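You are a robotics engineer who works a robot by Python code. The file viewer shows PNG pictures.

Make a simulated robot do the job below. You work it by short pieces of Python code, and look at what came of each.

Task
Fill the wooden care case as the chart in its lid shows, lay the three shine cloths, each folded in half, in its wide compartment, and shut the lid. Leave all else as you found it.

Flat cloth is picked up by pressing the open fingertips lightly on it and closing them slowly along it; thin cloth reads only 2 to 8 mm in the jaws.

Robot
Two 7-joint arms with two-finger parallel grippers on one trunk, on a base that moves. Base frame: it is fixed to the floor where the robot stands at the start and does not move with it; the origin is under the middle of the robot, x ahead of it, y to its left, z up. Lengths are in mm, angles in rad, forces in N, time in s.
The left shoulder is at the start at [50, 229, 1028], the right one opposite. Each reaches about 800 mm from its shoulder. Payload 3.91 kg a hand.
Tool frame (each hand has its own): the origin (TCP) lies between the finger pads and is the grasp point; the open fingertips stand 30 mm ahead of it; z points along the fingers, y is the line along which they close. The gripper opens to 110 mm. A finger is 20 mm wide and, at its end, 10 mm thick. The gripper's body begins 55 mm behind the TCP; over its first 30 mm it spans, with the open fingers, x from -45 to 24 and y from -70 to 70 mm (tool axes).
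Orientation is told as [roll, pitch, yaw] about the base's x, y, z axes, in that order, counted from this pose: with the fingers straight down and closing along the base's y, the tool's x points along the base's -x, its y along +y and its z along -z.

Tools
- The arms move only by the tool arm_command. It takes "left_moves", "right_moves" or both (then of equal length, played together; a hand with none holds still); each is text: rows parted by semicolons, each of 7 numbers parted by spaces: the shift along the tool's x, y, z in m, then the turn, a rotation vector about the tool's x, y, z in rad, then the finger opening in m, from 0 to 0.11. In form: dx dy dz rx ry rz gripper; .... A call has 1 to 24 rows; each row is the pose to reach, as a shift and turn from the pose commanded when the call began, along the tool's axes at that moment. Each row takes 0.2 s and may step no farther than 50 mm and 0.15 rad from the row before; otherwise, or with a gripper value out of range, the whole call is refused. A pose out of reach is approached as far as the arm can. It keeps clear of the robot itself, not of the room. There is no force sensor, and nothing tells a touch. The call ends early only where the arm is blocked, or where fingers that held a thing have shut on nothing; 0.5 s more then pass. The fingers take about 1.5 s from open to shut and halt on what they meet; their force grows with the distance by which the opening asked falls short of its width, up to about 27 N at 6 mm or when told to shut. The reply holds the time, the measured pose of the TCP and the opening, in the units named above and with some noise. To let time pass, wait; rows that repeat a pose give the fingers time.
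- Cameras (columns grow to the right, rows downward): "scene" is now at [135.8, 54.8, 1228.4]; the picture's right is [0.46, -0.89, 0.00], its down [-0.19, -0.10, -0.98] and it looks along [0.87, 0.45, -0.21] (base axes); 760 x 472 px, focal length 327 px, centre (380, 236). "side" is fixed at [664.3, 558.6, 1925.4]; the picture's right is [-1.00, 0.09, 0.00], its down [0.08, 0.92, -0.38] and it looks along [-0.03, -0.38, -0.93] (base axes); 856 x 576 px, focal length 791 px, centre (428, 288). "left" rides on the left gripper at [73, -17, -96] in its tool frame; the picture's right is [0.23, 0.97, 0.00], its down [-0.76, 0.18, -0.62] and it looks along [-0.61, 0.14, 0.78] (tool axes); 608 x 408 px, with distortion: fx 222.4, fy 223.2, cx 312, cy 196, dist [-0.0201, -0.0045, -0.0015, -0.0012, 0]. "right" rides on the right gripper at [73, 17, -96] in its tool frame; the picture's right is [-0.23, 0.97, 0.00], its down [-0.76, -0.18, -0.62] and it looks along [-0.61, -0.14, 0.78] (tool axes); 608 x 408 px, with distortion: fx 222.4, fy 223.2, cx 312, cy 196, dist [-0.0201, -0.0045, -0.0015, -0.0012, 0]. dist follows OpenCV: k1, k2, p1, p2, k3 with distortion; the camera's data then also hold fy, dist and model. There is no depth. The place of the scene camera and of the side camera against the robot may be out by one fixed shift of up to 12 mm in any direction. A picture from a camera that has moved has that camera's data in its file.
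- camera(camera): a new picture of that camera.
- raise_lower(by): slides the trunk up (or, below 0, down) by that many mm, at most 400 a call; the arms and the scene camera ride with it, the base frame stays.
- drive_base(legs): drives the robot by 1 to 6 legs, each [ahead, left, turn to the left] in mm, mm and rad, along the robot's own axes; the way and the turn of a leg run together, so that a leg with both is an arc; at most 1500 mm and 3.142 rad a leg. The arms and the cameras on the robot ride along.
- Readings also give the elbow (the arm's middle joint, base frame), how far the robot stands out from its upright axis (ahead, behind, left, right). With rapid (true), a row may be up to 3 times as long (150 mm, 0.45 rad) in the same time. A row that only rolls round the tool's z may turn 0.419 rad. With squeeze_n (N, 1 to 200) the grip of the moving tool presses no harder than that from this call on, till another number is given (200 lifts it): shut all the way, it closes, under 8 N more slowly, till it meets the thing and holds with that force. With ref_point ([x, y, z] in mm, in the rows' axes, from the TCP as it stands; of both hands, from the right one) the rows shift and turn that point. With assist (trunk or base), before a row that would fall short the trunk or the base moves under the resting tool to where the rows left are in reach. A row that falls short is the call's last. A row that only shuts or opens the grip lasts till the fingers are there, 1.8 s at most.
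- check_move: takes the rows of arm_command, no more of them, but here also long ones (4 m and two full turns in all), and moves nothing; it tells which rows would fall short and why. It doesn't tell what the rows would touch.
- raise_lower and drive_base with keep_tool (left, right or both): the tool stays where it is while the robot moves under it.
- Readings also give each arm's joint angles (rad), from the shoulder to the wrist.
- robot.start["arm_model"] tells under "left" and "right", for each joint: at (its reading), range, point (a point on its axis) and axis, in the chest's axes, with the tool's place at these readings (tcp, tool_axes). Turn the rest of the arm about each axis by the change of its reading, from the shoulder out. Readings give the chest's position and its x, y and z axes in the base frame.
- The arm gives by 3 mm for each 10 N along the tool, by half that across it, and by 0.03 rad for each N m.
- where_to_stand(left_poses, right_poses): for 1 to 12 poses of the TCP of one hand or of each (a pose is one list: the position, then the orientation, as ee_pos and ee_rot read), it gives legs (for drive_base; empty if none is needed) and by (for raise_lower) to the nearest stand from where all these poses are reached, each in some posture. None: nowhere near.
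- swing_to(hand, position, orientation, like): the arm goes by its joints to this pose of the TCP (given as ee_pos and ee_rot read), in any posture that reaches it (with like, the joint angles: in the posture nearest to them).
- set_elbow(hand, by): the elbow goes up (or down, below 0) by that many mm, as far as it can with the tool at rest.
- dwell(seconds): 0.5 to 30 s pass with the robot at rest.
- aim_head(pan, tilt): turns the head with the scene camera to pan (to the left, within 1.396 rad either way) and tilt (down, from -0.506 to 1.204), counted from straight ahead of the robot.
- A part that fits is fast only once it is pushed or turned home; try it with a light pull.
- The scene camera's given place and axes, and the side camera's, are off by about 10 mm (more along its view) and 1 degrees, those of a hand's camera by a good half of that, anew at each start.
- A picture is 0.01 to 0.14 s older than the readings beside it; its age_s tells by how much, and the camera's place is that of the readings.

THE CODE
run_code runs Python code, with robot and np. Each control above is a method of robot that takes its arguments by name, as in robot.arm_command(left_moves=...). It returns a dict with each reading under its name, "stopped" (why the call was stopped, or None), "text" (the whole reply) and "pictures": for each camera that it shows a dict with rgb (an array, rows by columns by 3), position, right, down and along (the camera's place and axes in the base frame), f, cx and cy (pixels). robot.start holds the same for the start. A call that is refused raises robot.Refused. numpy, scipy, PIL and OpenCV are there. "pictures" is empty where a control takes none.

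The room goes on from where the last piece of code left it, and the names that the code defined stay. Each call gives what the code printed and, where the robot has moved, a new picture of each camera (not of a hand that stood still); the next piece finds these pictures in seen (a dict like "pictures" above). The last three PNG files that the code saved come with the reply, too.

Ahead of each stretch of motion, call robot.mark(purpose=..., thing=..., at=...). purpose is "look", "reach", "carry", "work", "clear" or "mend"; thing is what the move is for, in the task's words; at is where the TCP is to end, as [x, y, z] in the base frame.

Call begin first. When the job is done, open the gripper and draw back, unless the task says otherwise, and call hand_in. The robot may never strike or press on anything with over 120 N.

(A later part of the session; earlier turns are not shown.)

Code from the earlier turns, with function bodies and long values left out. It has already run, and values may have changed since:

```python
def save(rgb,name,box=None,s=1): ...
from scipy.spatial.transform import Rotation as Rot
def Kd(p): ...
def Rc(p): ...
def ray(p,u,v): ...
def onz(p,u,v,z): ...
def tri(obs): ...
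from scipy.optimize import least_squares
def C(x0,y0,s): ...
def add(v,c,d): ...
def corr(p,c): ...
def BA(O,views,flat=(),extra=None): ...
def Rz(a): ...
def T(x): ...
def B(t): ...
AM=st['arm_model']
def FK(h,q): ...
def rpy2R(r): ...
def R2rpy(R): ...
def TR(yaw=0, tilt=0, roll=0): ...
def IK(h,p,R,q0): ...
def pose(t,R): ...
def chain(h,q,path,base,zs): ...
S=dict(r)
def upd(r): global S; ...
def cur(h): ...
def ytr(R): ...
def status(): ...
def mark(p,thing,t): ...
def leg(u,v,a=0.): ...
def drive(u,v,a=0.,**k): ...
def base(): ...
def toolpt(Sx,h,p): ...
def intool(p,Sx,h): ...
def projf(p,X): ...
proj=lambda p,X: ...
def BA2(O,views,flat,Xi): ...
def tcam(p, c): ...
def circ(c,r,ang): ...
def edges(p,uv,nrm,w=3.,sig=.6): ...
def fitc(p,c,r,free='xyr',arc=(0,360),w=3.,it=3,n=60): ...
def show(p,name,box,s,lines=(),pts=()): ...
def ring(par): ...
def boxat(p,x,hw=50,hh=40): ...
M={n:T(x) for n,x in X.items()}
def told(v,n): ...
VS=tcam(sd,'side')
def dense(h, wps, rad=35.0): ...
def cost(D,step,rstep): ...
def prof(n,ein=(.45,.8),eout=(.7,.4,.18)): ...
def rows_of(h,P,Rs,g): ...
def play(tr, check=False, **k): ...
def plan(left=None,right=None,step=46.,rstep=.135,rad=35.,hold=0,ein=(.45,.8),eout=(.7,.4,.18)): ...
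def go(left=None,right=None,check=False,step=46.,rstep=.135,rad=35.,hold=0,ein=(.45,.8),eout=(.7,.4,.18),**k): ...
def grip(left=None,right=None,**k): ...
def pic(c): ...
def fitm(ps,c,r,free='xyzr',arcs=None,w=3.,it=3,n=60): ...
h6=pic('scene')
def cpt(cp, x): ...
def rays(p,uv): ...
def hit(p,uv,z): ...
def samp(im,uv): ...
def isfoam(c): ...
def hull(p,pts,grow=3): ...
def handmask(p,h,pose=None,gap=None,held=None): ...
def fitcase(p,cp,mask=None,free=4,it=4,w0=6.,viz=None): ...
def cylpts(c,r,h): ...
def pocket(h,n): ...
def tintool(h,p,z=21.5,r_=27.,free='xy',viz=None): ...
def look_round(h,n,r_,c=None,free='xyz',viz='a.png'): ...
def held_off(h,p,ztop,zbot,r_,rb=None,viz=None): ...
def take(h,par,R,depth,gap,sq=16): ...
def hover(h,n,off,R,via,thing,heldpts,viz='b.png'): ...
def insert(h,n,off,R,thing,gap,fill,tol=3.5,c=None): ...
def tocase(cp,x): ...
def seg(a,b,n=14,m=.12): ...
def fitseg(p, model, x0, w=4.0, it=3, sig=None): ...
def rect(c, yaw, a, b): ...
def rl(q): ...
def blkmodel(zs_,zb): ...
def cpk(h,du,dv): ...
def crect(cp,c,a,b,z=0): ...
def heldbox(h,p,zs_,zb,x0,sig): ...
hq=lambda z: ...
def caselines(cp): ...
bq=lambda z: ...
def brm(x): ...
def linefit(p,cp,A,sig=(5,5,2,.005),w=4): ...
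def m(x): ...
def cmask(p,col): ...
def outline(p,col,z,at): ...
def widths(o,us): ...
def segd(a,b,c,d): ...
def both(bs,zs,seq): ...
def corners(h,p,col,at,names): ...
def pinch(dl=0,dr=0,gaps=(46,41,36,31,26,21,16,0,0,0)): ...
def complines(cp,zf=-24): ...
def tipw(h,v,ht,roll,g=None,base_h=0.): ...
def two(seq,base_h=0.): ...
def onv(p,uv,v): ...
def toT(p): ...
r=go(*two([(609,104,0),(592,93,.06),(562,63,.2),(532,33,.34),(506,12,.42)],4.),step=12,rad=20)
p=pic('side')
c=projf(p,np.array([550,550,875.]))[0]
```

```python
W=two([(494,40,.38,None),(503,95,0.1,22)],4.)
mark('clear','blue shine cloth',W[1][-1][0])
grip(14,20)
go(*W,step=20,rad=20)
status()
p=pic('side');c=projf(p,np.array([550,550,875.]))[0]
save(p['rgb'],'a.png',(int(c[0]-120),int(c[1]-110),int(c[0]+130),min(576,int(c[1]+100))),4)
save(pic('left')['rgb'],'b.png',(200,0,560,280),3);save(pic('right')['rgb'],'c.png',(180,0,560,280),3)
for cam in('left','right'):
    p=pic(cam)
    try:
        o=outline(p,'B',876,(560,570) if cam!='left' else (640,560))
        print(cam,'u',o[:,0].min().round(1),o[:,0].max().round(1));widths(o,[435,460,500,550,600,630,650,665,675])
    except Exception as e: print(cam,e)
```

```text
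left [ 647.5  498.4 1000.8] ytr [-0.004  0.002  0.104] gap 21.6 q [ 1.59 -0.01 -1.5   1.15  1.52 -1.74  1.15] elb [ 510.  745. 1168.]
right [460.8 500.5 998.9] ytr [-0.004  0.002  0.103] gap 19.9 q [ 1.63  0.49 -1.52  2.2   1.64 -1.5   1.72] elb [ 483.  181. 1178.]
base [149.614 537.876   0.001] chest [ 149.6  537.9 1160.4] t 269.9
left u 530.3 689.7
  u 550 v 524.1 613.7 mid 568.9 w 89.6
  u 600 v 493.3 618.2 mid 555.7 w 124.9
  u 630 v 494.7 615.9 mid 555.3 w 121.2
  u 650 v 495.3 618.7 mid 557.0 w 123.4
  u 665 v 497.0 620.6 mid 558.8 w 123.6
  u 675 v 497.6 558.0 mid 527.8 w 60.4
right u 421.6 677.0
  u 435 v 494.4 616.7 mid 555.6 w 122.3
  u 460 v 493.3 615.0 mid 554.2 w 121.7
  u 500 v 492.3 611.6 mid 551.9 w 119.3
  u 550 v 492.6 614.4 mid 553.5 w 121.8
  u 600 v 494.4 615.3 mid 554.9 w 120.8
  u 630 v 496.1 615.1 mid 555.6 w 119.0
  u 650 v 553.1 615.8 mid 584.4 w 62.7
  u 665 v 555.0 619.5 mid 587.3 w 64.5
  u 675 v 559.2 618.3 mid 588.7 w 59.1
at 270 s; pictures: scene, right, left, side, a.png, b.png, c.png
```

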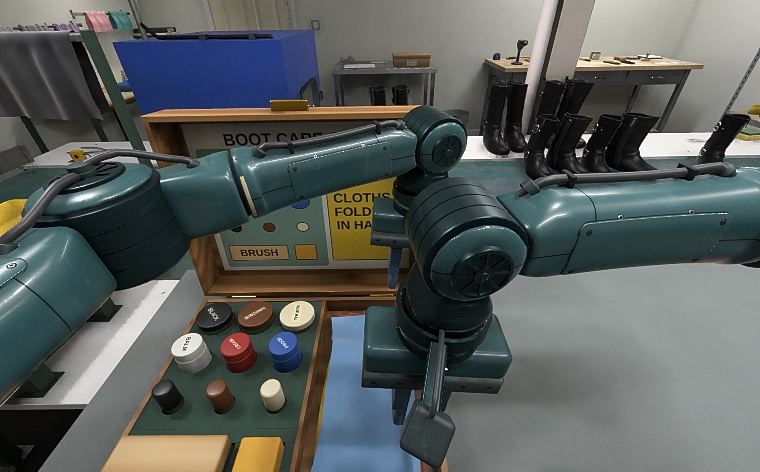

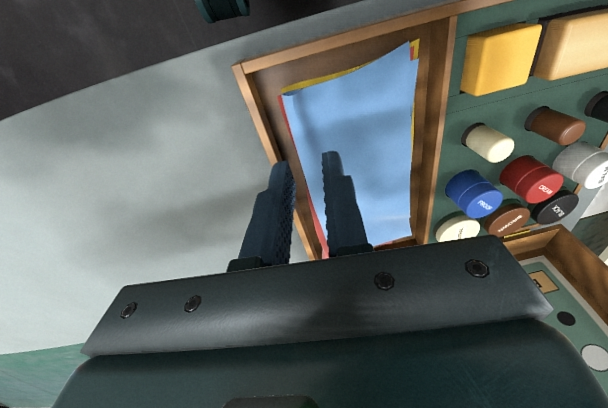

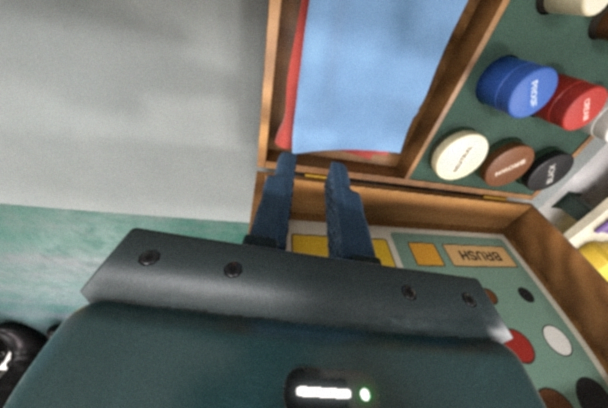

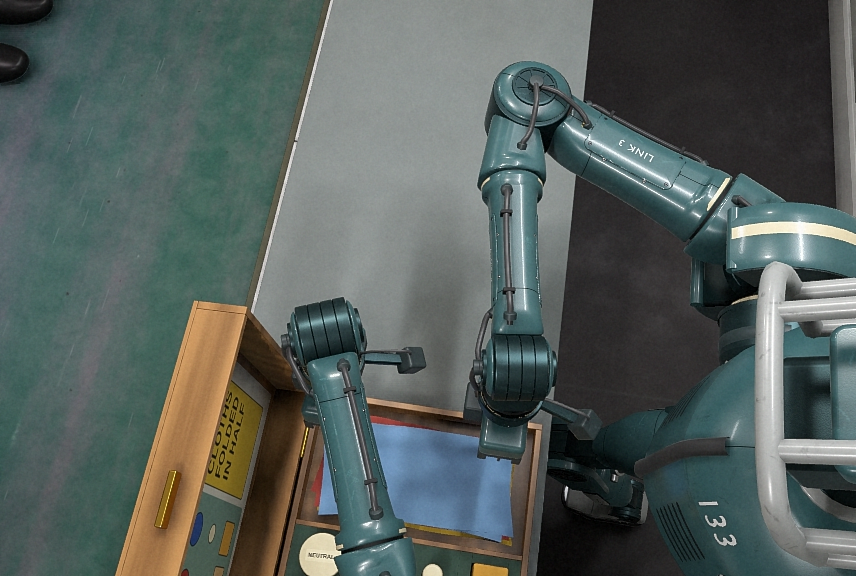

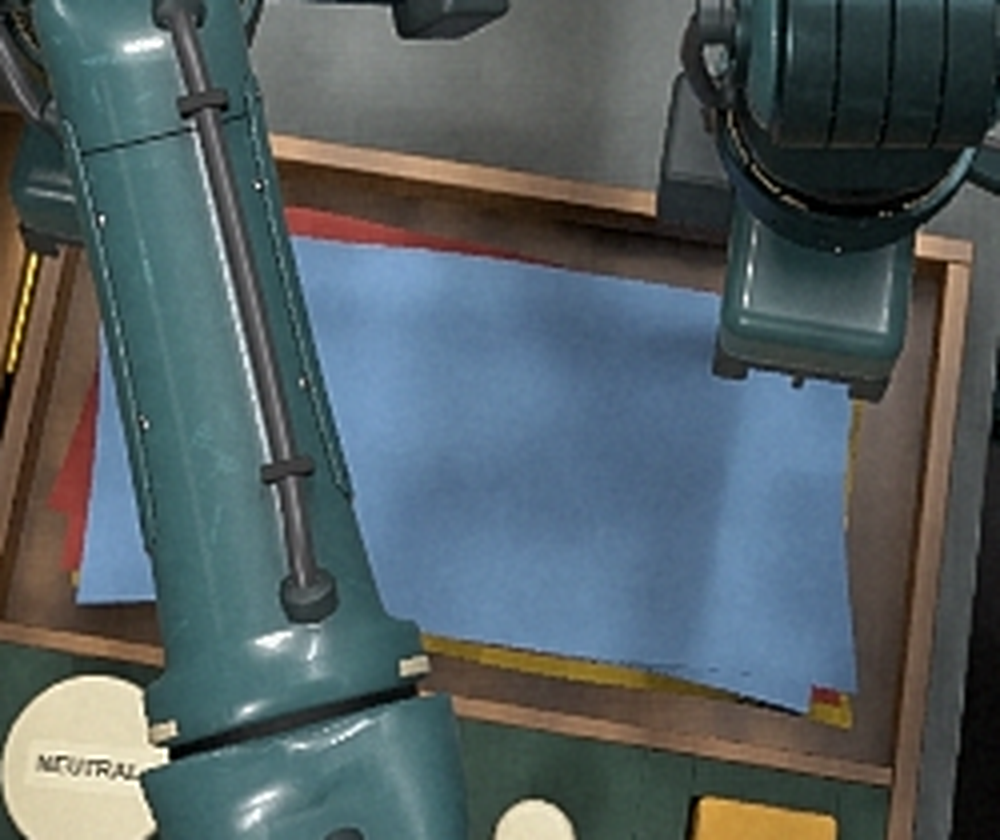

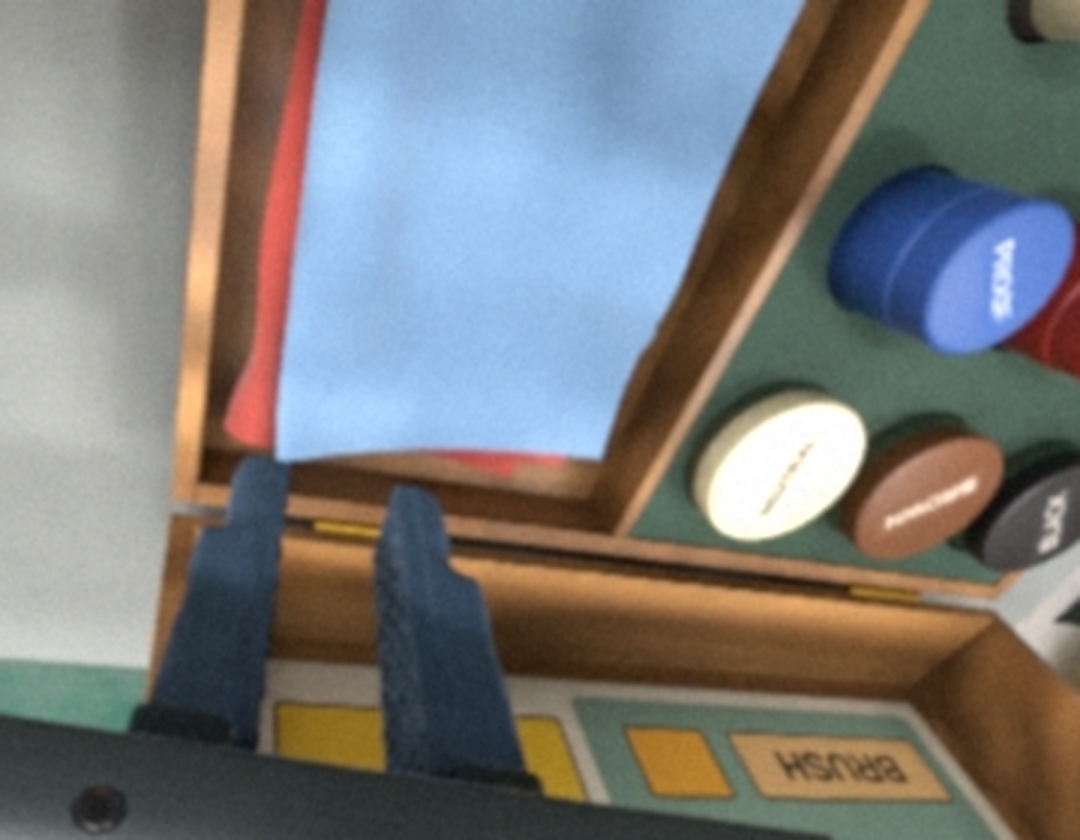

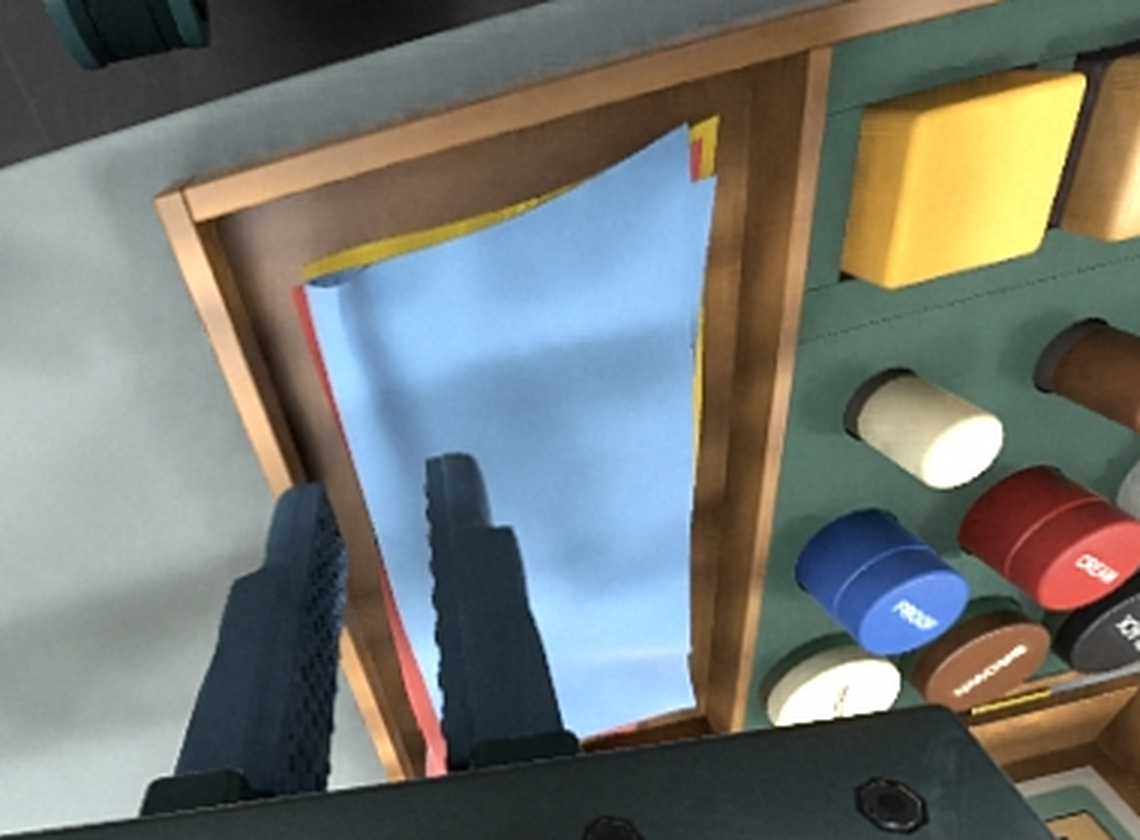

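```python
sc_=pic('scene');sd_=pic('side')
save(sc_['rgb'],'a.png',(250,85,330,135),12)
save(sd_['rgb'],'b.png',(135,455,215,545),10)
from PIL import Image
def avg(cam,n=6): return np.mean([pic(cam)['rgb'].astype(float) for _ in range(n)],0).astype(np.uint8)
A=Image.fromarray(avg('left')[60:180,300:460]).resize((800,600),Image.BICUBIC)
Bq=Image.fromarray(avg('scene')[300:390,310:410]).resize((667,600),Image.BICUBIC)
im=Image.new('RGB',(1467,600));im.paste(A,(0,0));im.paste(Bq,(800,0));im.save('c.png')
print(robot.start['text'][:3000])
print({k:np.round(v,1).tolist() for k,v in M.items() if k[0] not in 'YRB' or len(k)>3})
```

```text
time: 0.0
left_ee_pos: [362.2, 456.6, 1245.9]
left_ee_rot: [0.002, 0.004, -0.005]
left_finger_gap: 109.9
left_joint angles: [2.819, 0.084, 2.304, 0.935, 0.19, 1.92, 2.377]
left_elbow: [159.9, 269.8, 1314.9]
right_ee_pos: [288.4, 35.0, 1230.7]
right_ee_rot: [0.009, 0.005, 0.002]
right_finger_gap: 109.9
right_joint angles: [2.78, 0.031, -1.868, 1.176, -0.363, 1.861, -2.0]
right_elbow: [164.9, -219.8, 1316.0]
trunk travel left (down, up): [-248.0, 255.0]
robot x, y, heading: [0.3, 2.9, -0.001]
stands out: [410.0, 300.0, 530.0, 300.0]
chest position: [-0.1, 0.0, 1027.5]
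chest axes: [[1.0, 0.0, 0.0], [0.0, 1.0, 0.0], [0.0, 0.0, 1.0]]
head pan, tilt: [0.475, 0.215]
{'Cfr': [701.1, 467.1, 895.2], 'Cnl': [399.0, 838.6, 895.1], 'Cnr': [401.9, 464.0, 895.0], 'Lro': [784.3, 466.5, 1191.9], 'Tfr': [829.3, -440.3, 854.2], 'br1': [723.6, -241.3, 895.2], 'br2': [728.1, -121.7, 894.5], 'br3': [767.7, -122.8, 895.2], 'br4': [763.6, -241.3, 895.2], 'j_blue': [692.3, 386.6, 909.8], 'j_red': [704.7, 39.1, 909.9], 'j_white': [560.0, 415.1, 910.1], 'k1': [493.4, 409.9, 892.2], 'k2': [453.6, 390.6, 892.0], 'k3': [436.4, 428.6, 892.0], 'k4': [475.7, 446.8, 891.8], 'p_black': [649.2, 801.5, 892.1], 'p_blue': [577.8, 669.5, 892.3], 'p_brown': [648.5, 735.0, 892.1], 'p_neut': [650.1, 670.3, 891.9], 'p_red': [577.6, 735.5, 892.1], 'p_sblack': [514.1, 802.7, 892.1], 'p_sbrown': [514.7, 736.7, 892.2], 'p_scream': [513.9, 669.9, 892.6], 'p_white': [575.9, 800.1, 892.1], 's_black': [752.3, 137.9, 909.5], 's_brown': [696.1, 172.0, 909.6], 's_cream': [680.3, -124.4, 909.6], 't_black': [700.9, -35.0, 889.5], 't_brown': [768.9, -380.0, 889.5], 't_neut': [701.5, 290.2, 889.3]}
at 270 s; pictures: a.png, b.png, c.png
```

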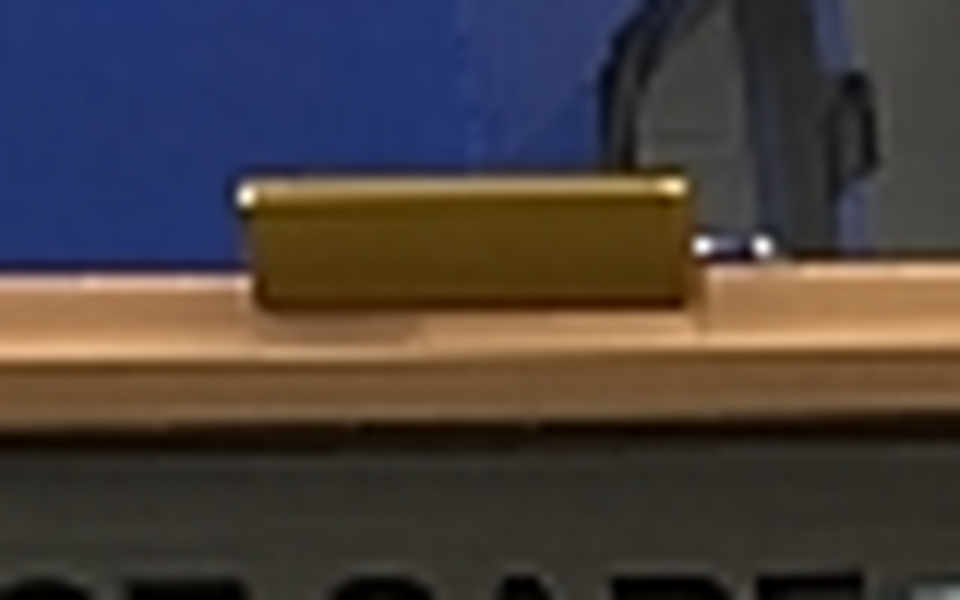

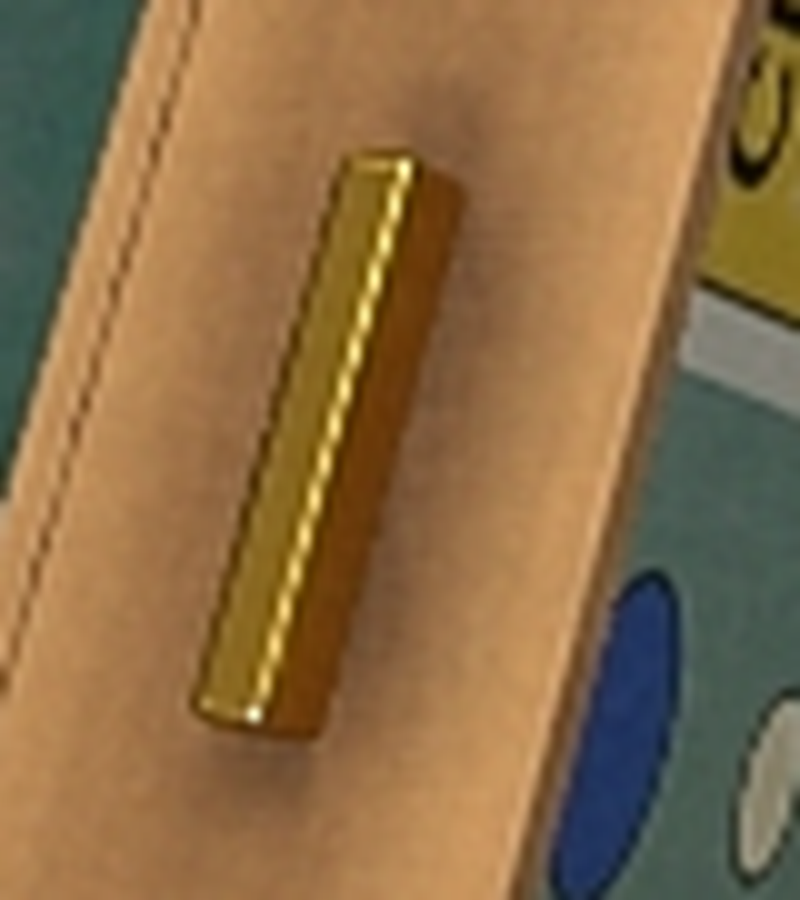

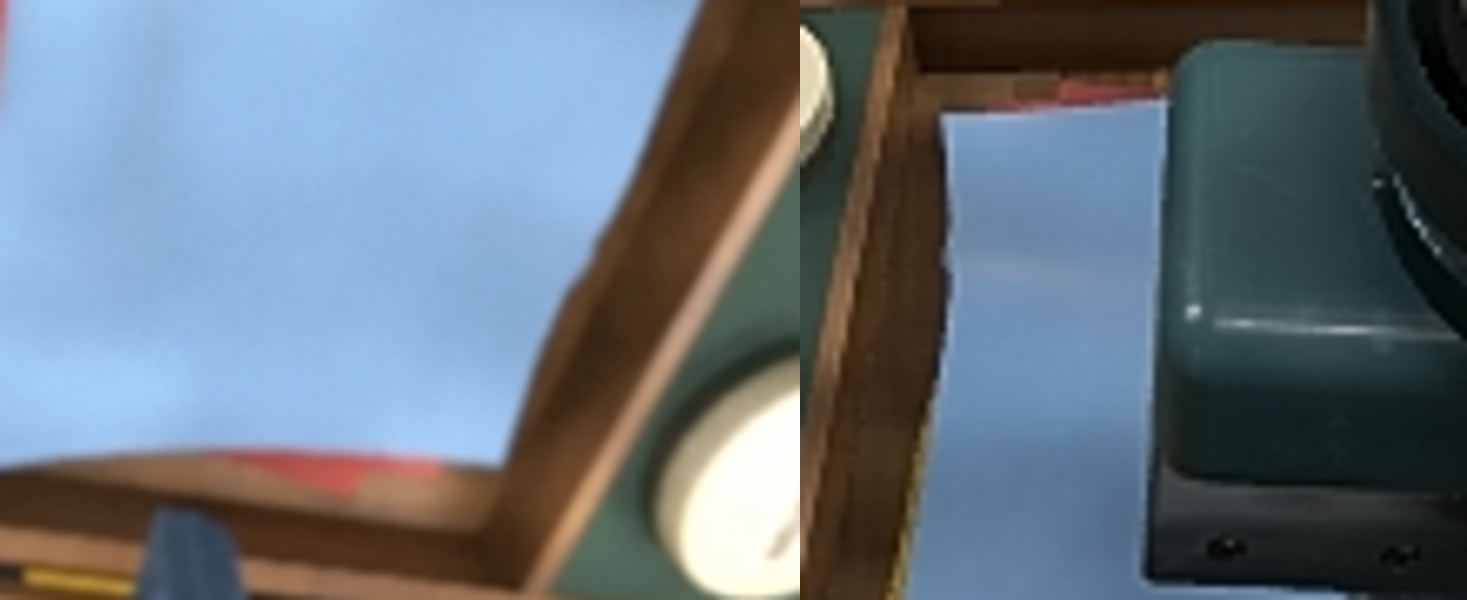

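```python
for n,a,b in(('topL',(270.5,101.2),(160.5,526.7)),('topR',(306.25,100.6),(175.5,471.5)),('botL',(271.3,110.8),(167,529.2)),('botR',(307.3,110.4),(181.8,474))):
    print(n,tri([(sc_,*a),(sd_,*b)]))
print(hit(sd_,[[169.5,470.2],[154.2,526.5],[176.8,471.2],[161.5,527.6]],1213).round(1))
A=Image.fromarray(sc_['rgb'][95:135,130:190]).resize((720,480),Image.BICUBIC)
Bq=Image.fromarray(h6['rgb'][85:325,120:480]).resize((720,480),Image.BICUBIC)
im=Image.new('RGB',(1440,480));im.paste(A,(0,0));im.paste(Bq,(720,0));im.save('a.png')
save(sd_['rgb'],'b.png',(180,285,340,475),6)
lf=pic('left');save(avg('left'),'c.png',(240,150,540,240),5)
print(np.array(AM['left']['range']).round(2).tolist());print(np.array(AM['right']['range']).round(2).tolist());print(S['text'][-1200:])
```

```text
topL (array([ 751.007,  679.742, 1206.559]), [0.5, 0.5])
topR (array([ 751.261,  631.834, 1206.658]), [0.5, 0.5])
botL (array([ 748.775,  680.429, 1194.75 ]), [0.5, 0.5])
botR (array([ 749.169,  631.764, 1194.549]), [0.6, 0.6])
[[ 754.5  632.8 1213. ]
 [ 754.   681.2 1213. ]
 [ 747.8  632.6 1213. ]
 [ 747.5  681.  1213. ]]
[[-1.15, 2.97], [-0.4, 2.57], [-2.57, 2.57], [0.03, 2.51], [-2.86, 2.86], [-2.01, 2.01], [-3.0, 3.0]]
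[[-1.15, 2.97], [-0.4, 2.57], [-2.57, 2.57], [0.03, 2.51], [-2.86, 2.86], [-2.01, 2.01], [-3.0, 3.0]]
taken
at 270 s; pictures: a.png, b.png, c.png
```

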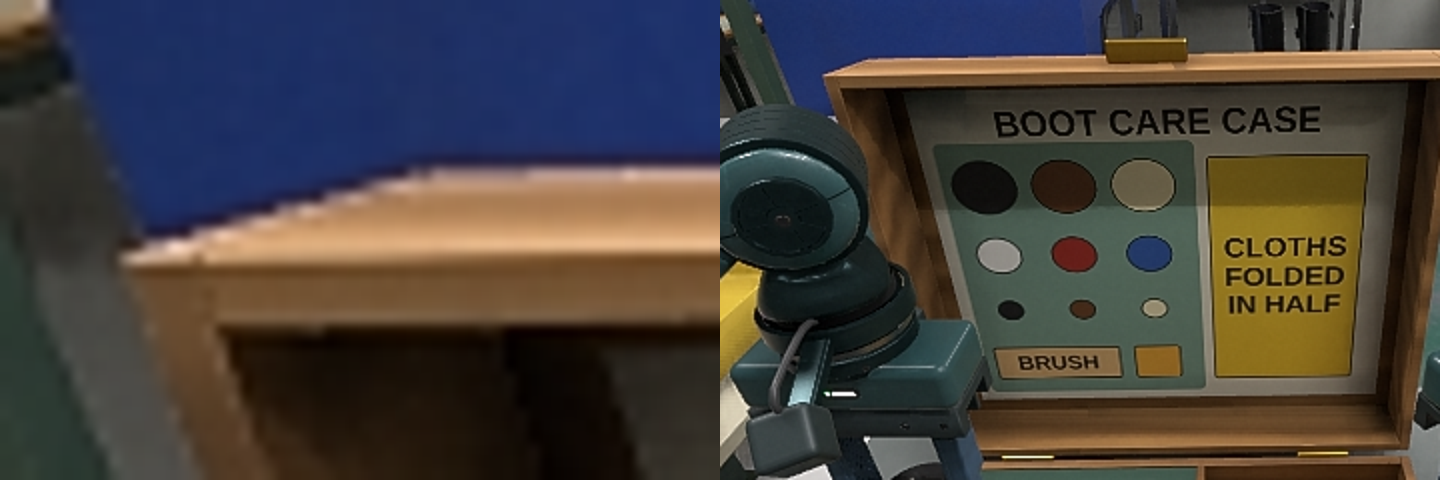

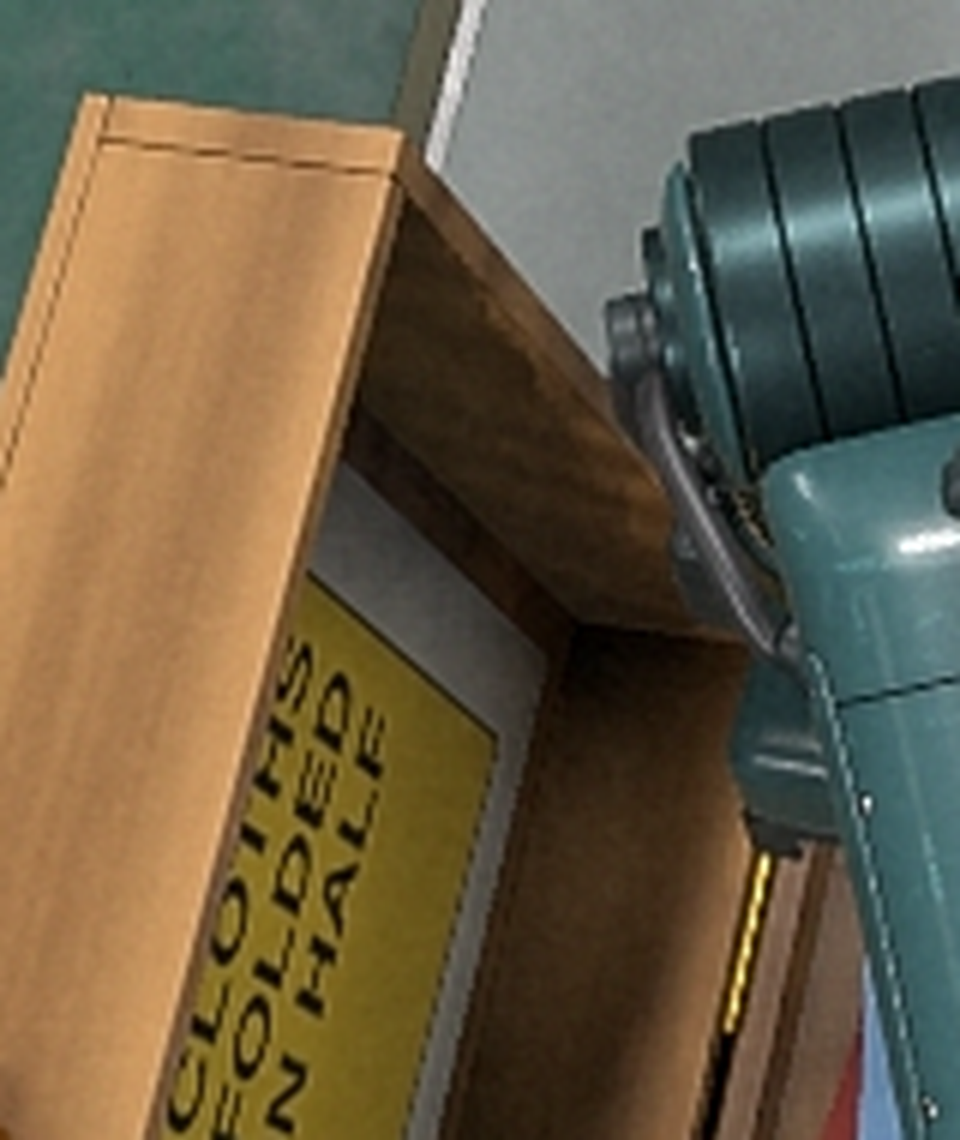

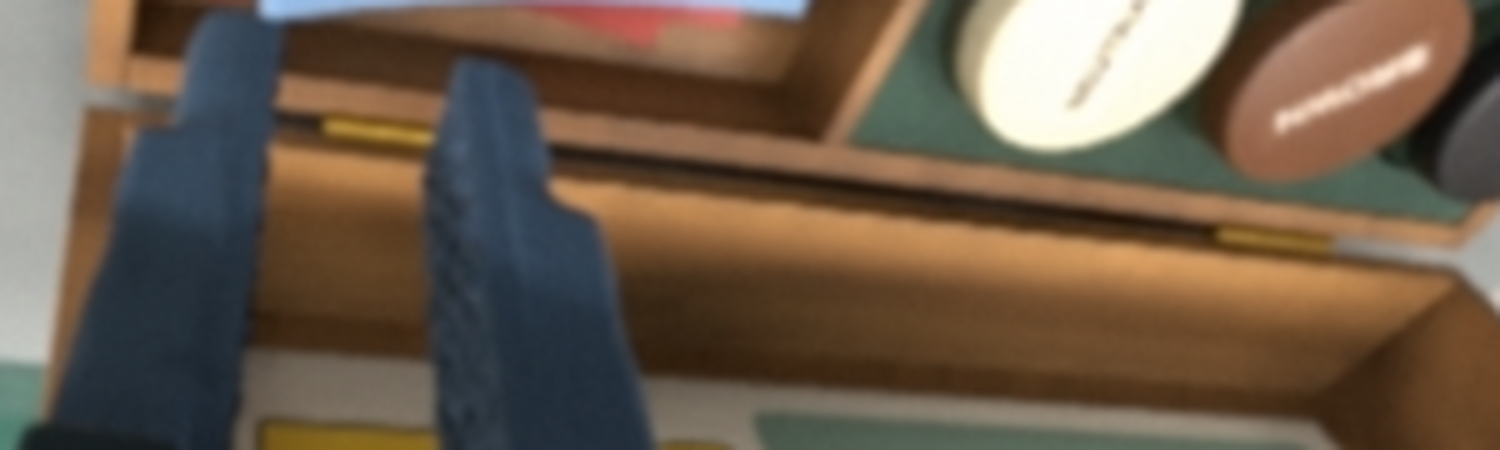

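```python
print('hinge left cam',hit(lf,[[304.4,175.4],[483.2,197.2],[506.6,199.8]],895.5).round(1).tolist())
print('case back outer, lid bottom rim (right end)',hit(lf,[[257.5,167]],895).round(1),hit(lf,[[257,171.2]],898.5).round(1))
print('hinge side',hit(sd_,[[301.7,457.2],[307.3,427.5]],895.5).round(1).tolist())
print('lid top corners side',hit(sd_,[[247,306.7]],1197).round(1),hit(sd_,[[194,300.6]],1191.8).round(1))
print('lid top left (scene)',onv(sc_,(140.2,116.8),841.5),onv(sc_,(164.6,109.2),841.5))
print({k:v for k,v in S.items() if k not in('text','pictures')})
```

```text
hinge left cam [[702.1, 513.6, 895.5], [700.1, 755.8, 895.5], [699.3, 796.8, 895.5]]
case back outer, lid bottom rim (right end) [[699.6 464.  895. ]] [[702.4 463.9 898.5]]
hinge side [[702.3, 555.8, 895.5], [703.6, 517.0, 895.5]]
lid top corners side [[ 729.6  466.3 1197. ]] [[ 784.6  466.5 1191.8]]
lid top left (scene) [[ 721.546  841.5   1196.098]] [[ 776.669  841.5   1192.166]]
{'stopped': None, 'time': 269.9, 'left_ee_pos': [753.2, 316.7, 1000.8], 'left_ee_rot': [0.104, -0.002, -0.262], 'left_finger_gap': 21.6, 'left_joint angles': [1.59, -0.007, -1.499, 1.154, 1.515, -1.74, 1.152], 'left_elbow': [683.0, 589.8, 1168.0], 'right_ee_pos': [573.3, 366.4, 998.9], 'right_ee_rot': [0.103, -0.002, -0.262], 'right_finger_gap': 19.9, 'right_joint angles': [1.628, 0.489, -1.525, 2.196, 1.639, -1.497, 1.716], 'right_elbow': [512.9, 52.1, 1177.9], 'trunk travel left (down, up)': [-381.0, 122.0], 'robot x, y, heading': [285.2, 481.0, -0.26], 'stands out': [540.0, 300.0, 300.0, 410.0], 'chest position': [281.9, 481.9, 1160.4], 'chest axes': [[0.967, -0.2546, 0.0001], [0.2546, 0.967, -0.0001], [-0.0001, 0.0002, 1.0]], 'head pan, tilt': [0.002, 0.6], "left joints allow a turn about the tool's z of": [4.014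, -1.92], "right joints allow a turn about the tool's z of": [1.222, -4.712], 'taken': ''}
at 270 s; pictures: none, as the robot has not moved
```

```python
HG=np.array([702.,656.,895.5]);AX=np.array([-0.006,1,0]);AX/=np.linalg.norm(AX)
FW=np.array([AX[1],-AX[0],0]);UP=np.array([0,0,1.])
def lidf(th):
    t=np.radians(th);return -FW*np.cos(t)+UP*np.sin(t),FW*np.sin(t)+UP*np.cos(t)
RW,NH=302.5,24.3
def hpose(th,beta,flip,back=0.,clear=2.5,dv=0.):
    r_,n_=lidf(th);b=np.radians(beta)
    z=-r_*np.cos(b)+AX*np.sin(b);y=flip*n_;x=np.cross(y,z)
    tip=HG+r_*(RW+clear+10*abs(np.sin(b)))+n_*NH+AX*dv
    return tip-z*(30+back),np.c_[x,y,z]
import time
def segd(P,Q,lo,hi):
    X=P+(Q-P)*np.linspace(0,1,8)[:,None];return np.linalg.norm(np.maximum(np.maximum(lo-X,X-hi),0),axis=1).min()
def ikm(h,p,R,q0,w=8.):
    rg=np.array(AM[h]['range']);mid=rg.mean(1);hf=np.ptp(rg,axis=1)/2
    def f(q):
        a,b,_=FK(h,q);return np.r_[(a-p),Rot.from_matrix(b@R.T).as_rotvec()*300,(q-q0)*1.0,2*((q-mid)/hf)**5]
    s=least_squares(f,np.clip(q0,rg[:,0]+.04,rg[:,1]-.04),bounds=(rg[:,0]+.02,rg[:,1]-.02),max_nfev=25)
    return s.x,np.linalg.norm(s.fun[:6])
def trial(h,beta,flip,bu,bv,zc,q0,verbose=False):
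    rg=np.array(AM[h]['range']);q=np.array(q0);worst=0;mm=9;cl=999
    for th in(95,95,95,80,65,50,35,20,10,0):
        p,R=hpose(th,beta,flip);q,e=ikm(h,p-[bu,bv,zc],R,q)
        a,b,pts=FK(h,q);m=np.minimum(q-rg[:,0],rg[:,1]-q)
        d=min(segd(pts[3],pts[5],np.array([-150,-160,-520]),np.array([140,160,100])),segd(pts[5],a-b[:,2]*55,np.array([-150,-160,-520]),np.array([140,160,100])))
        if verbose: print(th,q.round(2),round(e,1),'elb',(pts[3]+[bu,bv,zc]).round(),'wr',(pts[5]+[bu,bv,zc]).round(),round(d))
        worst=max(worst,e);mm=min(mm,m.min());cl=min(cl,d)
    return worst,mm,cl
t0=time.time()
qL=np.array(S['left_joint angles']);qR=np.array(S['right_joint angles'])
for h,q0,sg in(('left',qL,-1),('right',qR,1)):
  for beta in(20,40):
    for flip in(1,-1):
      for off in(60,200):
        bv=656-sg*off+sg*229
        print(h,beta,flip,'bv',bv,np.round(trial(h,sg*beta,flip,160,bv,1260,q0),2))
print(time.time()-t0)
```

```text
left 20 1 bv 487 [124.94   0.02  38.22]
left 20 1 bv 627 [67.45  0.02  0.  ]
left 20 -1 bv 487 [124.88   0.02  38.22]
left 20 -1 bv 627 [277.97   0.02   0.  ]
left 40 1 bv 487 [67.2   0.02 66.33]
left 40 1 bv 627 [85.45  0.02  0.  ]
left 40 -1 bv 487 [67.12  0.02 66.33]
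left 40 -1 bv 627 [85.43  0.02  0.  ]
right 20 1 bv 825 [122.21   0.02  42.72]
right 20 1 bv 685 [277.09   0.02   0.  ]
right 20 -1 bv 825 [122.31   0.02  42.72]
right 20 -1 bv 685 [99.63  0.02  0.  ]
right 40 1 bv 825 [63.91  0.02 70.76]
right 40 1 bv 685 [85.24  0.02  0.  ]
right 40 -1 bv 825 [64.02  0.02 70.77]
right 40 -1 bv 685 [85.29  0.02  0.  ]
4.056871175765991
at 270 s; pictures: none, as the robot has not moved
```

```python
trial('left',-40,1,160,487,1260,qL,True);print()
trial('left',-40,-1,160,487,1260,qL,True);print()
print(np.array(AM['left']['point']).round(),np.array(AM['left']['axis']).round(2),AM['left']['at'])
```

```text
95 [ 1.62  0.53 -1.19  0.83  2.02 -1.71 -1.09] 0.0 elb [ 487.  856. 1280.] wr [ 767.  798. 1372.] 280
95 [ 1.66  0.54 -1.31  0.83  2.11 -1.67 -1.11] 0.0 elb [ 484.  859. 1291.] wr [ 767.  798. 1372.] 281
95 [ 1.68  0.54 -1.36  0.83  2.15 -1.66 -1.12] 0.0 elb [ 483.  860. 1295.] wr [ 767.  798. 1372.] 281
80 [ 1.6   0.94 -1.26  1.6   2.05 -1.34 -0.94] 0.0 elb [ 407.  956. 1272.] wr [ 642.  797. 1372.] 316
65 [ 1.51  1.27 -1.22  2.13  1.9  -1.05 -0.87] 0.0 elb [ 321. 1006. 1261.] wr [ 520.  796. 1341.] 262
50 [ 1.47  1.58 -1.37  2.49  1.68 -0.69 -0.94] 12.8 elb [ 226. 1026. 1262.] wr [ 425.  802. 1281.] 192
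35 [ 1.27  1.79 -1.8   2.49  2.35 -0.14 -2.32] 67.2 elb [ 163. 1023. 1270.] wr [ 376.  843. 1158.] 180
20 [ 0.58  1.62 -1.88  2.49  1.38  0.69 -2.11] 27.3 elb [ 207. 1027. 1253.] wr [ 265.  808. 1054.] 95
10 [ 0.29  1.44 -1.79  2.36  1.29  0.92 -2.3 ] 0.0 elb [ 224. 1021. 1201.] wr [ 233.  795. 1003.] 71
0 [ 0.12  1.23 -1.67  2.06  1.1   1.09 -2.27] 0.0 elb [ 223. 1001. 1138.] wr [221. 794. 920.] 66

95 [ 1.67  0.54 -1.32  0.83  2.12 -1.67  2.02] 0.0 elb [ 484.  859. 1292.] wr [ 767.  798. 1372.] 281
95 [ 1.69  0.54 -1.37  0.83  2.16 -1.65  2.02] 0.0 elb [ 483.  860. 1296.] wr [ 767.  798. 1372.] 281
95 [ 1.7   0.55 -1.39  0.83  2.17 -1.65  2.01] 0.0 elb [ 483.  860. 1298.] wr [ 767.  798. 1372.] 281
80 [ 1.64  0.95 -1.32  1.6   2.08 -1.32  2.19] 0.0 elb [ 405.  957. 1279.] wr [ 642.  797. 1372.] 316
65 [ 1.59  1.27 -1.31  2.13  1.92 -1.02  2.26] 0.0 elb [ 319. 1007. 1268.] wr [ 520.  796. 1341.] 262
50 [ 1.53  1.58 -1.44  2.49  1.68 -0.69  2.2 ] 12.8 elb [ 226. 1026. 1262.] wr [ 425.  802. 1281.] 192
35 [ 1.22  1.79 -1.75  2.49  2.41 -0.13  0.76] 67.1 elb [ 165. 1023. 1273.] wr [ 376.  843. 1158.] 180
20 [ 0.56  1.62 -1.86  2.49  1.38  0.69  1.03] 27.3 elb [ 208. 1027. 1253.] wr [ 265.  808. 1054.] 95
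10 [ 0.29  1.44 -1.78  2.36  1.29  0.92  0.85] 0.0 elb [ 223. 1021. 1201.] wr [ 233.  795. 1003.] 71
0 [ 0.14  1.23 -1.7   2.06  1.11  1.1   0.87] 0.0 elb [ 225. 1001. 1138.] wr [221. 795. 920.] 66

[[ 50. 165.   0.]
 [ 50. 229.   0.]
 [ 79. 237.  88.]
 [160. 270. 288.]
 [224. 325. 339.]
 [363. 456. 408.]
 [363. 456. 353.]] [[ 0.   -1.    0.  ]
 [-0.95  0.    0.32]
 [-0.32 -0.08 -0.94]
 [-0.72  0.67  0.18]
 [-0.68 -0.65 -0.34]
 [-0.69  0.73  0.  ]
 [ 0.   -0.    1.  ]] [2.81871, 0.08465, 2.30453, 0.93602, 0.19076, 1.92021, 2.37784]
at 270 s; pictures: none, as the robot has not moved
```

```python
def trial(h,beta,flip,bu,bv,zc,q0,hd=0.,verbose=False):
    rg=np.array(AM[h]['range']);q=np.array(q0);worst=0;mm=9;cl=999;Z=Rz(hd);o=np.array([bu,bv,zc]);trav=0;qq=None
    for i,th in enumerate((95,95,80,65,50,35,20,10,0)):
        p,R=hpose(th,beta,flip);q,e=ikm(h,Z.T@(p-o),Z.T@R,q)
        a,b,pts=FK(h,q);m=np.minimum(q-rg[:,0],rg[:,1]-q)
        d=min(segd(pts[3],pts[5],np.array([-150,-160,-520]),np.array([140,160,100])),segd(pts[5],a-b[:,2]*55,np.array([-150,-160,-520]),np.array([140,160,100])))
        if verbose: print(th,q.round(2),round(e,1),'elb',(Z@pts[3]+o).round(),'wr',(Z@pts[5]+o).round(),round(d))
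        if i: worst=max(worst,e);mm=min(mm,m.min());cl=min(cl,d);trav+=abs(q-qq).max()
        qq=q
    return worst,mm,cl,trav
cands=[]
for h,sg in(('left',1),('right',-1)):
  for beta in(-50,-40,-30,-20,0,20,30,40,50):
    Wr=np.array([hpose(th,beta,1)[0]-190*hpose(th,beta,1)[1][:,2] for th in range(0,96,5)])
    for bu in(150,190):
      for bv in range(100,1000,25):
        for zc in(1160,1220,1275):
            sh=np.array([bu+50,bv+sg*229,zc]);d=np.linalg.norm(Wr-sh,axis=1)
            X=Wr-[bu,bv,zc];c=np.linalg.norm(np.maximum(np.maximum(np.array([-150,-160,-520])-X,X-np.array([140,160,100])),0),axis=1).min()
            if d.min()>235 and d.max()<606 and c>70: cands.append((h,beta,bu,bv,zc,round(d.min()),round(d.max()),round(c)))
print(len(cands))
for c in cands: print(c)
```

```text
38
('left', -50, 150, 400, 1275, 260, 602, 262)
('left', -50, 150, 425, 1275, 242, 594, 237)
('left', -50, 190, 325, 1220, 290, 604, 337)
('left', -50, 190, 325, 1275, 304, 595, 337)
('left', -50, 190, 350, 1220, 267, 593, 312)
('left', -50, 190, 350, 1275, 282, 584, 312)
('left', -50, 190, 375, 1220, 245, 583, 287)
('left', -50, 190, 375, 1275, 261, 574, 287)
('left', -50, 190, 400, 1275, 240, 565, 262)
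('left', -40, 190, 300, 1275, 291, 600, 335)
('left', -40, 190, 325, 1220, 256, 600, 310)
('left', -40, 190, 325, 1275, 268, 589, 310)
('left', -40, 190, 350, 1275, 246, 579, 285)
('left', -30, 190, 275, 1275, 277, 602, 328)
('left', -30, 190, 300, 1220, 244, 605, 303)
('left', -30, 190, 300, 1275, 254, 592, 303)
('left', -20, 190, 250, 1275, 263, 602, 318)
('left', -20, 190, 275, 1275, 240, 592, 293)
('left', 0, 190, 175, 1275, 260, 606, 318)
('left', 0, 190, 200, 1275, 236, 596, 293)
('left', 20, 190, 100, 1275, 263, 603, 318)
('left', 20, 190, 125, 1275, 240, 593, 293)
('left', 30, 190, 100, 1275, 236, 585, 283)
('left', 50, 150, 100, 1275, 235, 593, 225)
('right', 40, 150, 925, 1275, 237, 605, 253)
('right', 40, 190, 950, 1275, 240, 576, 278)
('right', 40, 190, 975, 1220, 249, 597, 303)
('right', 40, 190, 975, 1275, 262, 585, 303)
('right', 50, 150, 875, 1275, 238, 593, 230)
('right', 50, 150, 900, 1275, 256, 600, 255)
('right', 50, 190, 900, 1275, 235, 562, 255)
('right', 50, 190, 925, 1220, 239, 580, 280)
('right', 50, 190, 925, 1275, 255, 571, 280)
('right', 50, 190, 950, 1160, 249, 605, 305)
('right', 50, 190, 950, 1220, 261, 590, 305)
('right', 50, 190, 950, 1275, 276, 580, 305)
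('right', 50, 190, 975, 1220, 284, 600, 330)
('right', 50, 190, 975, 1275, 298, 591, 330)
at 270 s; pictures: none, as the robot has not moved
```

```python
for beta,bv,zc in((-30,295,1265),(-35,315,1265),(-40,330,1265),(-45,345,1260),(-50,360,1255),(-50,362,1165),(0,190,1270)):
    for flip in(1,-1):
        print(beta,bv,zc,flip,np.round(trial('left',beta,flip,190,bv,zc,qL),2))
trial('left',-40,1,190,330,1265,qL,verbose=True)
print(hpose(95,-40,1)[1].round(2))
```

```text
-30 295 1265 1 [157.39   0.02 249.15   3.66]
-30 295 1265 -1 [ 70.2    0.02 242.21   4.24]
-35 315 1265 1 [154.56   0.02 234.8    3.53]
-35 315 1265 -1 [ 70.54   0.02 228.8    4.1 ]
-40 330 1265 1 [151.24   0.02 225.28   3.39]
-40 330 1265 -1 [ 70.3    0.02 220.14   3.88]
-45 345 1260 1 [145.5    0.02 215.23   3.25]
-45 345 1260 -1 [ 67.24   0.02 211.25   3.66]
-50 360 1255 1 [139.11   0.02 204.69   3.16]
-50 360 1255 -1 [ 65.07   0.02 202.12   3.45]
-50 362 1165 1 [105.1    0.02 200.36   3.82]
-50 362 1165 -1 [  0.98   0.02 197.47   4.07]
0 190 1270 1 [  0.29   0.05 269.52   5.21]
0 190 1270 -1 [  0.07   0.05 269.53   5.21]
95 [ 1.71  0.75 -1.39  0.68  2.15 -1.87 -1.41] 0.0 elb [ 478.  755. 1301.] wr [ 767.  798. 1372.] 304
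95 [ 1.76  0.75 -1.55  0.68  2.26 -1.84 -1.43] 0.0 elb [ 476.  756. 1311.] wr [ 767.  798. 1372.] 303
80 [ 1.72  1.24 -1.43  1.47  2.23 -1.51 -1.31] 0.0 elb [ 358.  846. 1286.] wr [ 642.  797. 1372.] 355
65 [ 1.71  1.64 -1.46  1.95  2.22 -1.23 -1.43] 0.0 elb [ 238.  870. 1267.] wr [ 520.  796. 1341.] 321
50 [ 1.83  2.05 -1.69  2.28  2.2  -1.02 -1.74] 0.0 elb [ 118.  843. 1231.] wr [ 411.  796. 1279.] 265
35 [ 1.76  2.43 -1.95  2.39  2.3  -0.85 -2.38] 0.0 elb [  23.  776. 1215.] wr [ 322.  795. 1191.] 232
20 [ 1.82  2.55 -2.29  2.26  2.43 -0.84 -2.98] 27.4 elb [   3.  745. 1190.] wr [ 284.  798. 1096.] 225
10 [ 2.    2.55 -2.43  2.16  2.3  -0.88 -2.98] 88.9 elb [  20.  744. 1147.] wr [ 302.  801. 1060.] 229
0 [ 2.13  2.55 -2.55  2.1   2.19 -0.86 -2.98] 151.2 elb [  36.  742. 1119.] wr [ 319.  792. 1033.] 228
[[-0.06  1.   -0.06]
 [ 0.77  0.01 -0.64]
 [-0.64 -0.09 -0.76]]
at 270 s; pictures: none, as the robot has not moved
```

```python
save(VS['rgb'],'a.png',(428,0,856,576),1.8)
for z in(0,100): print(hit(sd_,[[828,5],[832,100],[836,205]],z).round().tolist())
def two_phase(beta,flip,zc,ths,back,bv=538,bu=150,dv=0):
    h='left';q=qL.copy()
    # approach
    p1,R1=hpose(95,beta,flip);p0,Rc=cur('left');rv=Rot.from_matrix(R1@Rc.T).as_rotvec()
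    for k in np.linspace(0,1,9)[1:]:
        q,e=ikm(h,p0+(p1-p0)*k+[-60*np.sin(np.pi*k),0,60*np.sin(np.pi*k)]-[bu,bv,zc],Rot.from_rotvec(rv*k).as_matrix()@Rc,q)
    seq=[(t,bu) for t in np.arange(95,ths-1,-10)]+[(ths,bu-back*k) for k in(.25,.5,.75,1)]+[(t,bu-back) for t in list(np.arange(ths-10,0,-10))+[0]]
    for th,b_ in seq:
        p,R=hpose(th,beta,flip);o=np.array([b_,bv,zc]);q,e=ikm(h,p-o,R,q);pts=FK(h,q)[2]
        print(th,b_,q.round(2),round(e,1),'elb',(pts[3]+o).round(),'wr',(pts[5]+o).round())
two_phase(-45,1,1160,55,240);print();two_phase(-45,-1,1160,55,240)
```

```text
[[-413.0, -1173.0, -0.0], [-415.0, -822.0, 0.0], [-415.0, -476.0, 0.0]]
[[-365.0, -1075.0, 100.0], [-367.0, -743.0, 100.0], [-367.0, -415.0, 100.0]]
95 150 [ 1.85  0.31 -1.32  0.48  2.2  -1.78 -1.1 ] 0.0 elb [ 488.  842. 1248.] wr [ 766.  812. 1359.]
85 150 [ 1.78  0.64 -1.23  1.19  2.15 -1.52 -0.89] 0.0 elb [ 452.  938. 1221.] wr [ 684.  811. 1364.]
75 150 [ 1.72  0.85 -1.15  1.62  2.07 -1.35 -0.79] 0.0 elb [ 415.  988. 1201.] wr [ 603.  811. 1354.]
65 150 [ 1.65  1.03 -1.08  1.97  1.97 -1.19 -0.72] 0.0 elb [ 372. 1024. 1184.] wr [ 525.  810. 1330.]
55 150 [ 1.59  1.22 -1.05  2.29  1.85 -1.01 -0.67] 0.0 elb [ 322. 1052. 1172.] wr [ 453.  810. 1293.]
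55 90.0 [ 1.56  1.1  -1.08  2.08  1.82 -1.03 -0.79] 0.0 elb [ 297. 1035. 1167.] wr [ 453.  810. 1293.]
55 30.0 [ 1.54  0.96 -1.09  1.86  1.81 -1.06 -0.92] 0.0 elb [ 271. 1012. 1163.] wr [ 453.  810. 1293.]
55 -30.0 [ 1.53  0.82 -1.09  1.6   1.81 -1.11 -1.06] 0.0 elb [ 244.  982. 1161.] wr [ 453.  810. 1293.]
55 -90 [ 1.55  0.66 -1.07  1.29  1.81 -1.16 -1.23] 0.0 elb [ 216.  943. 1163.] wr [ 453.  810. 1293.]
45 -90 [ 1.39  0.86 -1.05  1.68  1.68 -0.93 -1.16] 0.0 elb [ 175.  990. 1131.] wr [ 388.  810. 1243.]
35 -90 [ 1.23  1.01 -1.06  1.95  1.47 -0.68 -1.11] 0.0 elb [ 132. 1021. 1108.] wr [ 332.  809. 1184.]
25 -90 [ 0.98  1.11 -1.04  2.12  1.12 -0.44 -1.01] 0.0 elb [  94. 1037. 1083.] wr [ 287.  809. 1115.]
15 -90 [ 0.55  1.07 -0.82  2.16  0.72 -0.27 -0.99] 0.0 elb [  55. 1033. 1030.] wr [ 256.  809. 1040.]
5 -90 [ 0.22  0.95 -0.69  2.08  0.51 -0.05 -1.16] 0.0 elb [  17. 1013.  979.] wr [237. 809. 960.]
0 -90 [ 0.15  0.9  -0.69  1.99  0.44  0.09 -1.24] 0.0 elb [   6. 1001.  961.] wr [233. 809. 920.]

95 150 [ 1.86  0.31 -1.35  0.48  2.23 -1.77  2.04] 0.0 elb [ 488.  842. 1249.] wr [ 766.  812. 1359.]
85 150 [ 1.81  0.65 -1.28  1.19  2.18 -1.5   2.24] 0.0 elb [ 450.  939. 1226.] wr [ 685.  811. 1364.]
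75 150 [ 1.79  0.87 -1.25  1.62  2.12 -1.31  2.33] 0.0 elb [ 409.  991. 1213.] wr [ 604.  811. 1354.]
65 150 [ 1.79  1.06 -1.26  1.97  2.03 -1.12  2.39] 0.0 elb [ 362. 1029. 1203.] wr [ 525.  810. 1330.]
55 150 [ 1.8   1.25 -1.29  2.29  1.9  -0.94  2.44] 0.0 elb [ 311. 1055. 1192.] wr [ 453.  810. 1293.]
55 90.0 [ 1.77  1.13 -1.33  2.08  1.9  -0.93  2.32] 0.0 elb [ 285. 1039. 1194.] wr [ 453.  810. 1293.]
55 30.0 [ 1.72  1.   -1.33  1.85  1.91 -0.96  2.19] 0.0 elb [ 260. 1018. 1193.] wr [ 453.  810. 1293.]
55 -30.0 [ 1.67  0.86 -1.29  1.6   1.93 -1.01  2.04] 0.0 elb [ 235.  989. 1188.] wr [ 453.  810. 1293.]
55 -90 [ 1.64  0.69 -1.23  1.29  1.92 -1.08  1.89] 0.0 elb [ 210.  950. 1183.] wr [ 453.  810. 1293.]
45 -90 [ 1.51  0.89 -1.23  1.68  1.77 -0.84  1.97] 0.0 elb [ 169.  996. 1155.] wr [ 388.  810. 1243.]
35 -90 [ 1.37  1.05 -1.25  1.95  1.52 -0.59  2.04] 0.0 elb [ 130. 1026. 1132.] wr [ 332.  809. 1184.]
25 -90 [ 1.05  1.12 -1.12  2.12  1.11 -0.41  2.17] 0.0 elb [  95. 1039. 1092.] wr [ 288.  809. 1115.]
15 -90 [ 0.52  1.06 -0.79  2.16  0.75 -0.28  2.11] 0.0 elb [  53. 1031. 1025.] wr [ 256.  809. 1040.]
5 -90 [ 0.22  0.95 -0.68  2.08  0.6  -0.05  1.89] 0.0 elb [  16. 1012.  978.] wr [237. 809. 961.]
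0 -90 [ 0.16  0.91 -0.7   1.99  0.56  0.1   1.78] 0.0 elb [   8. 1003.  964.] wr [233. 809. 920.]
at 270 s; pictures: a.png
```

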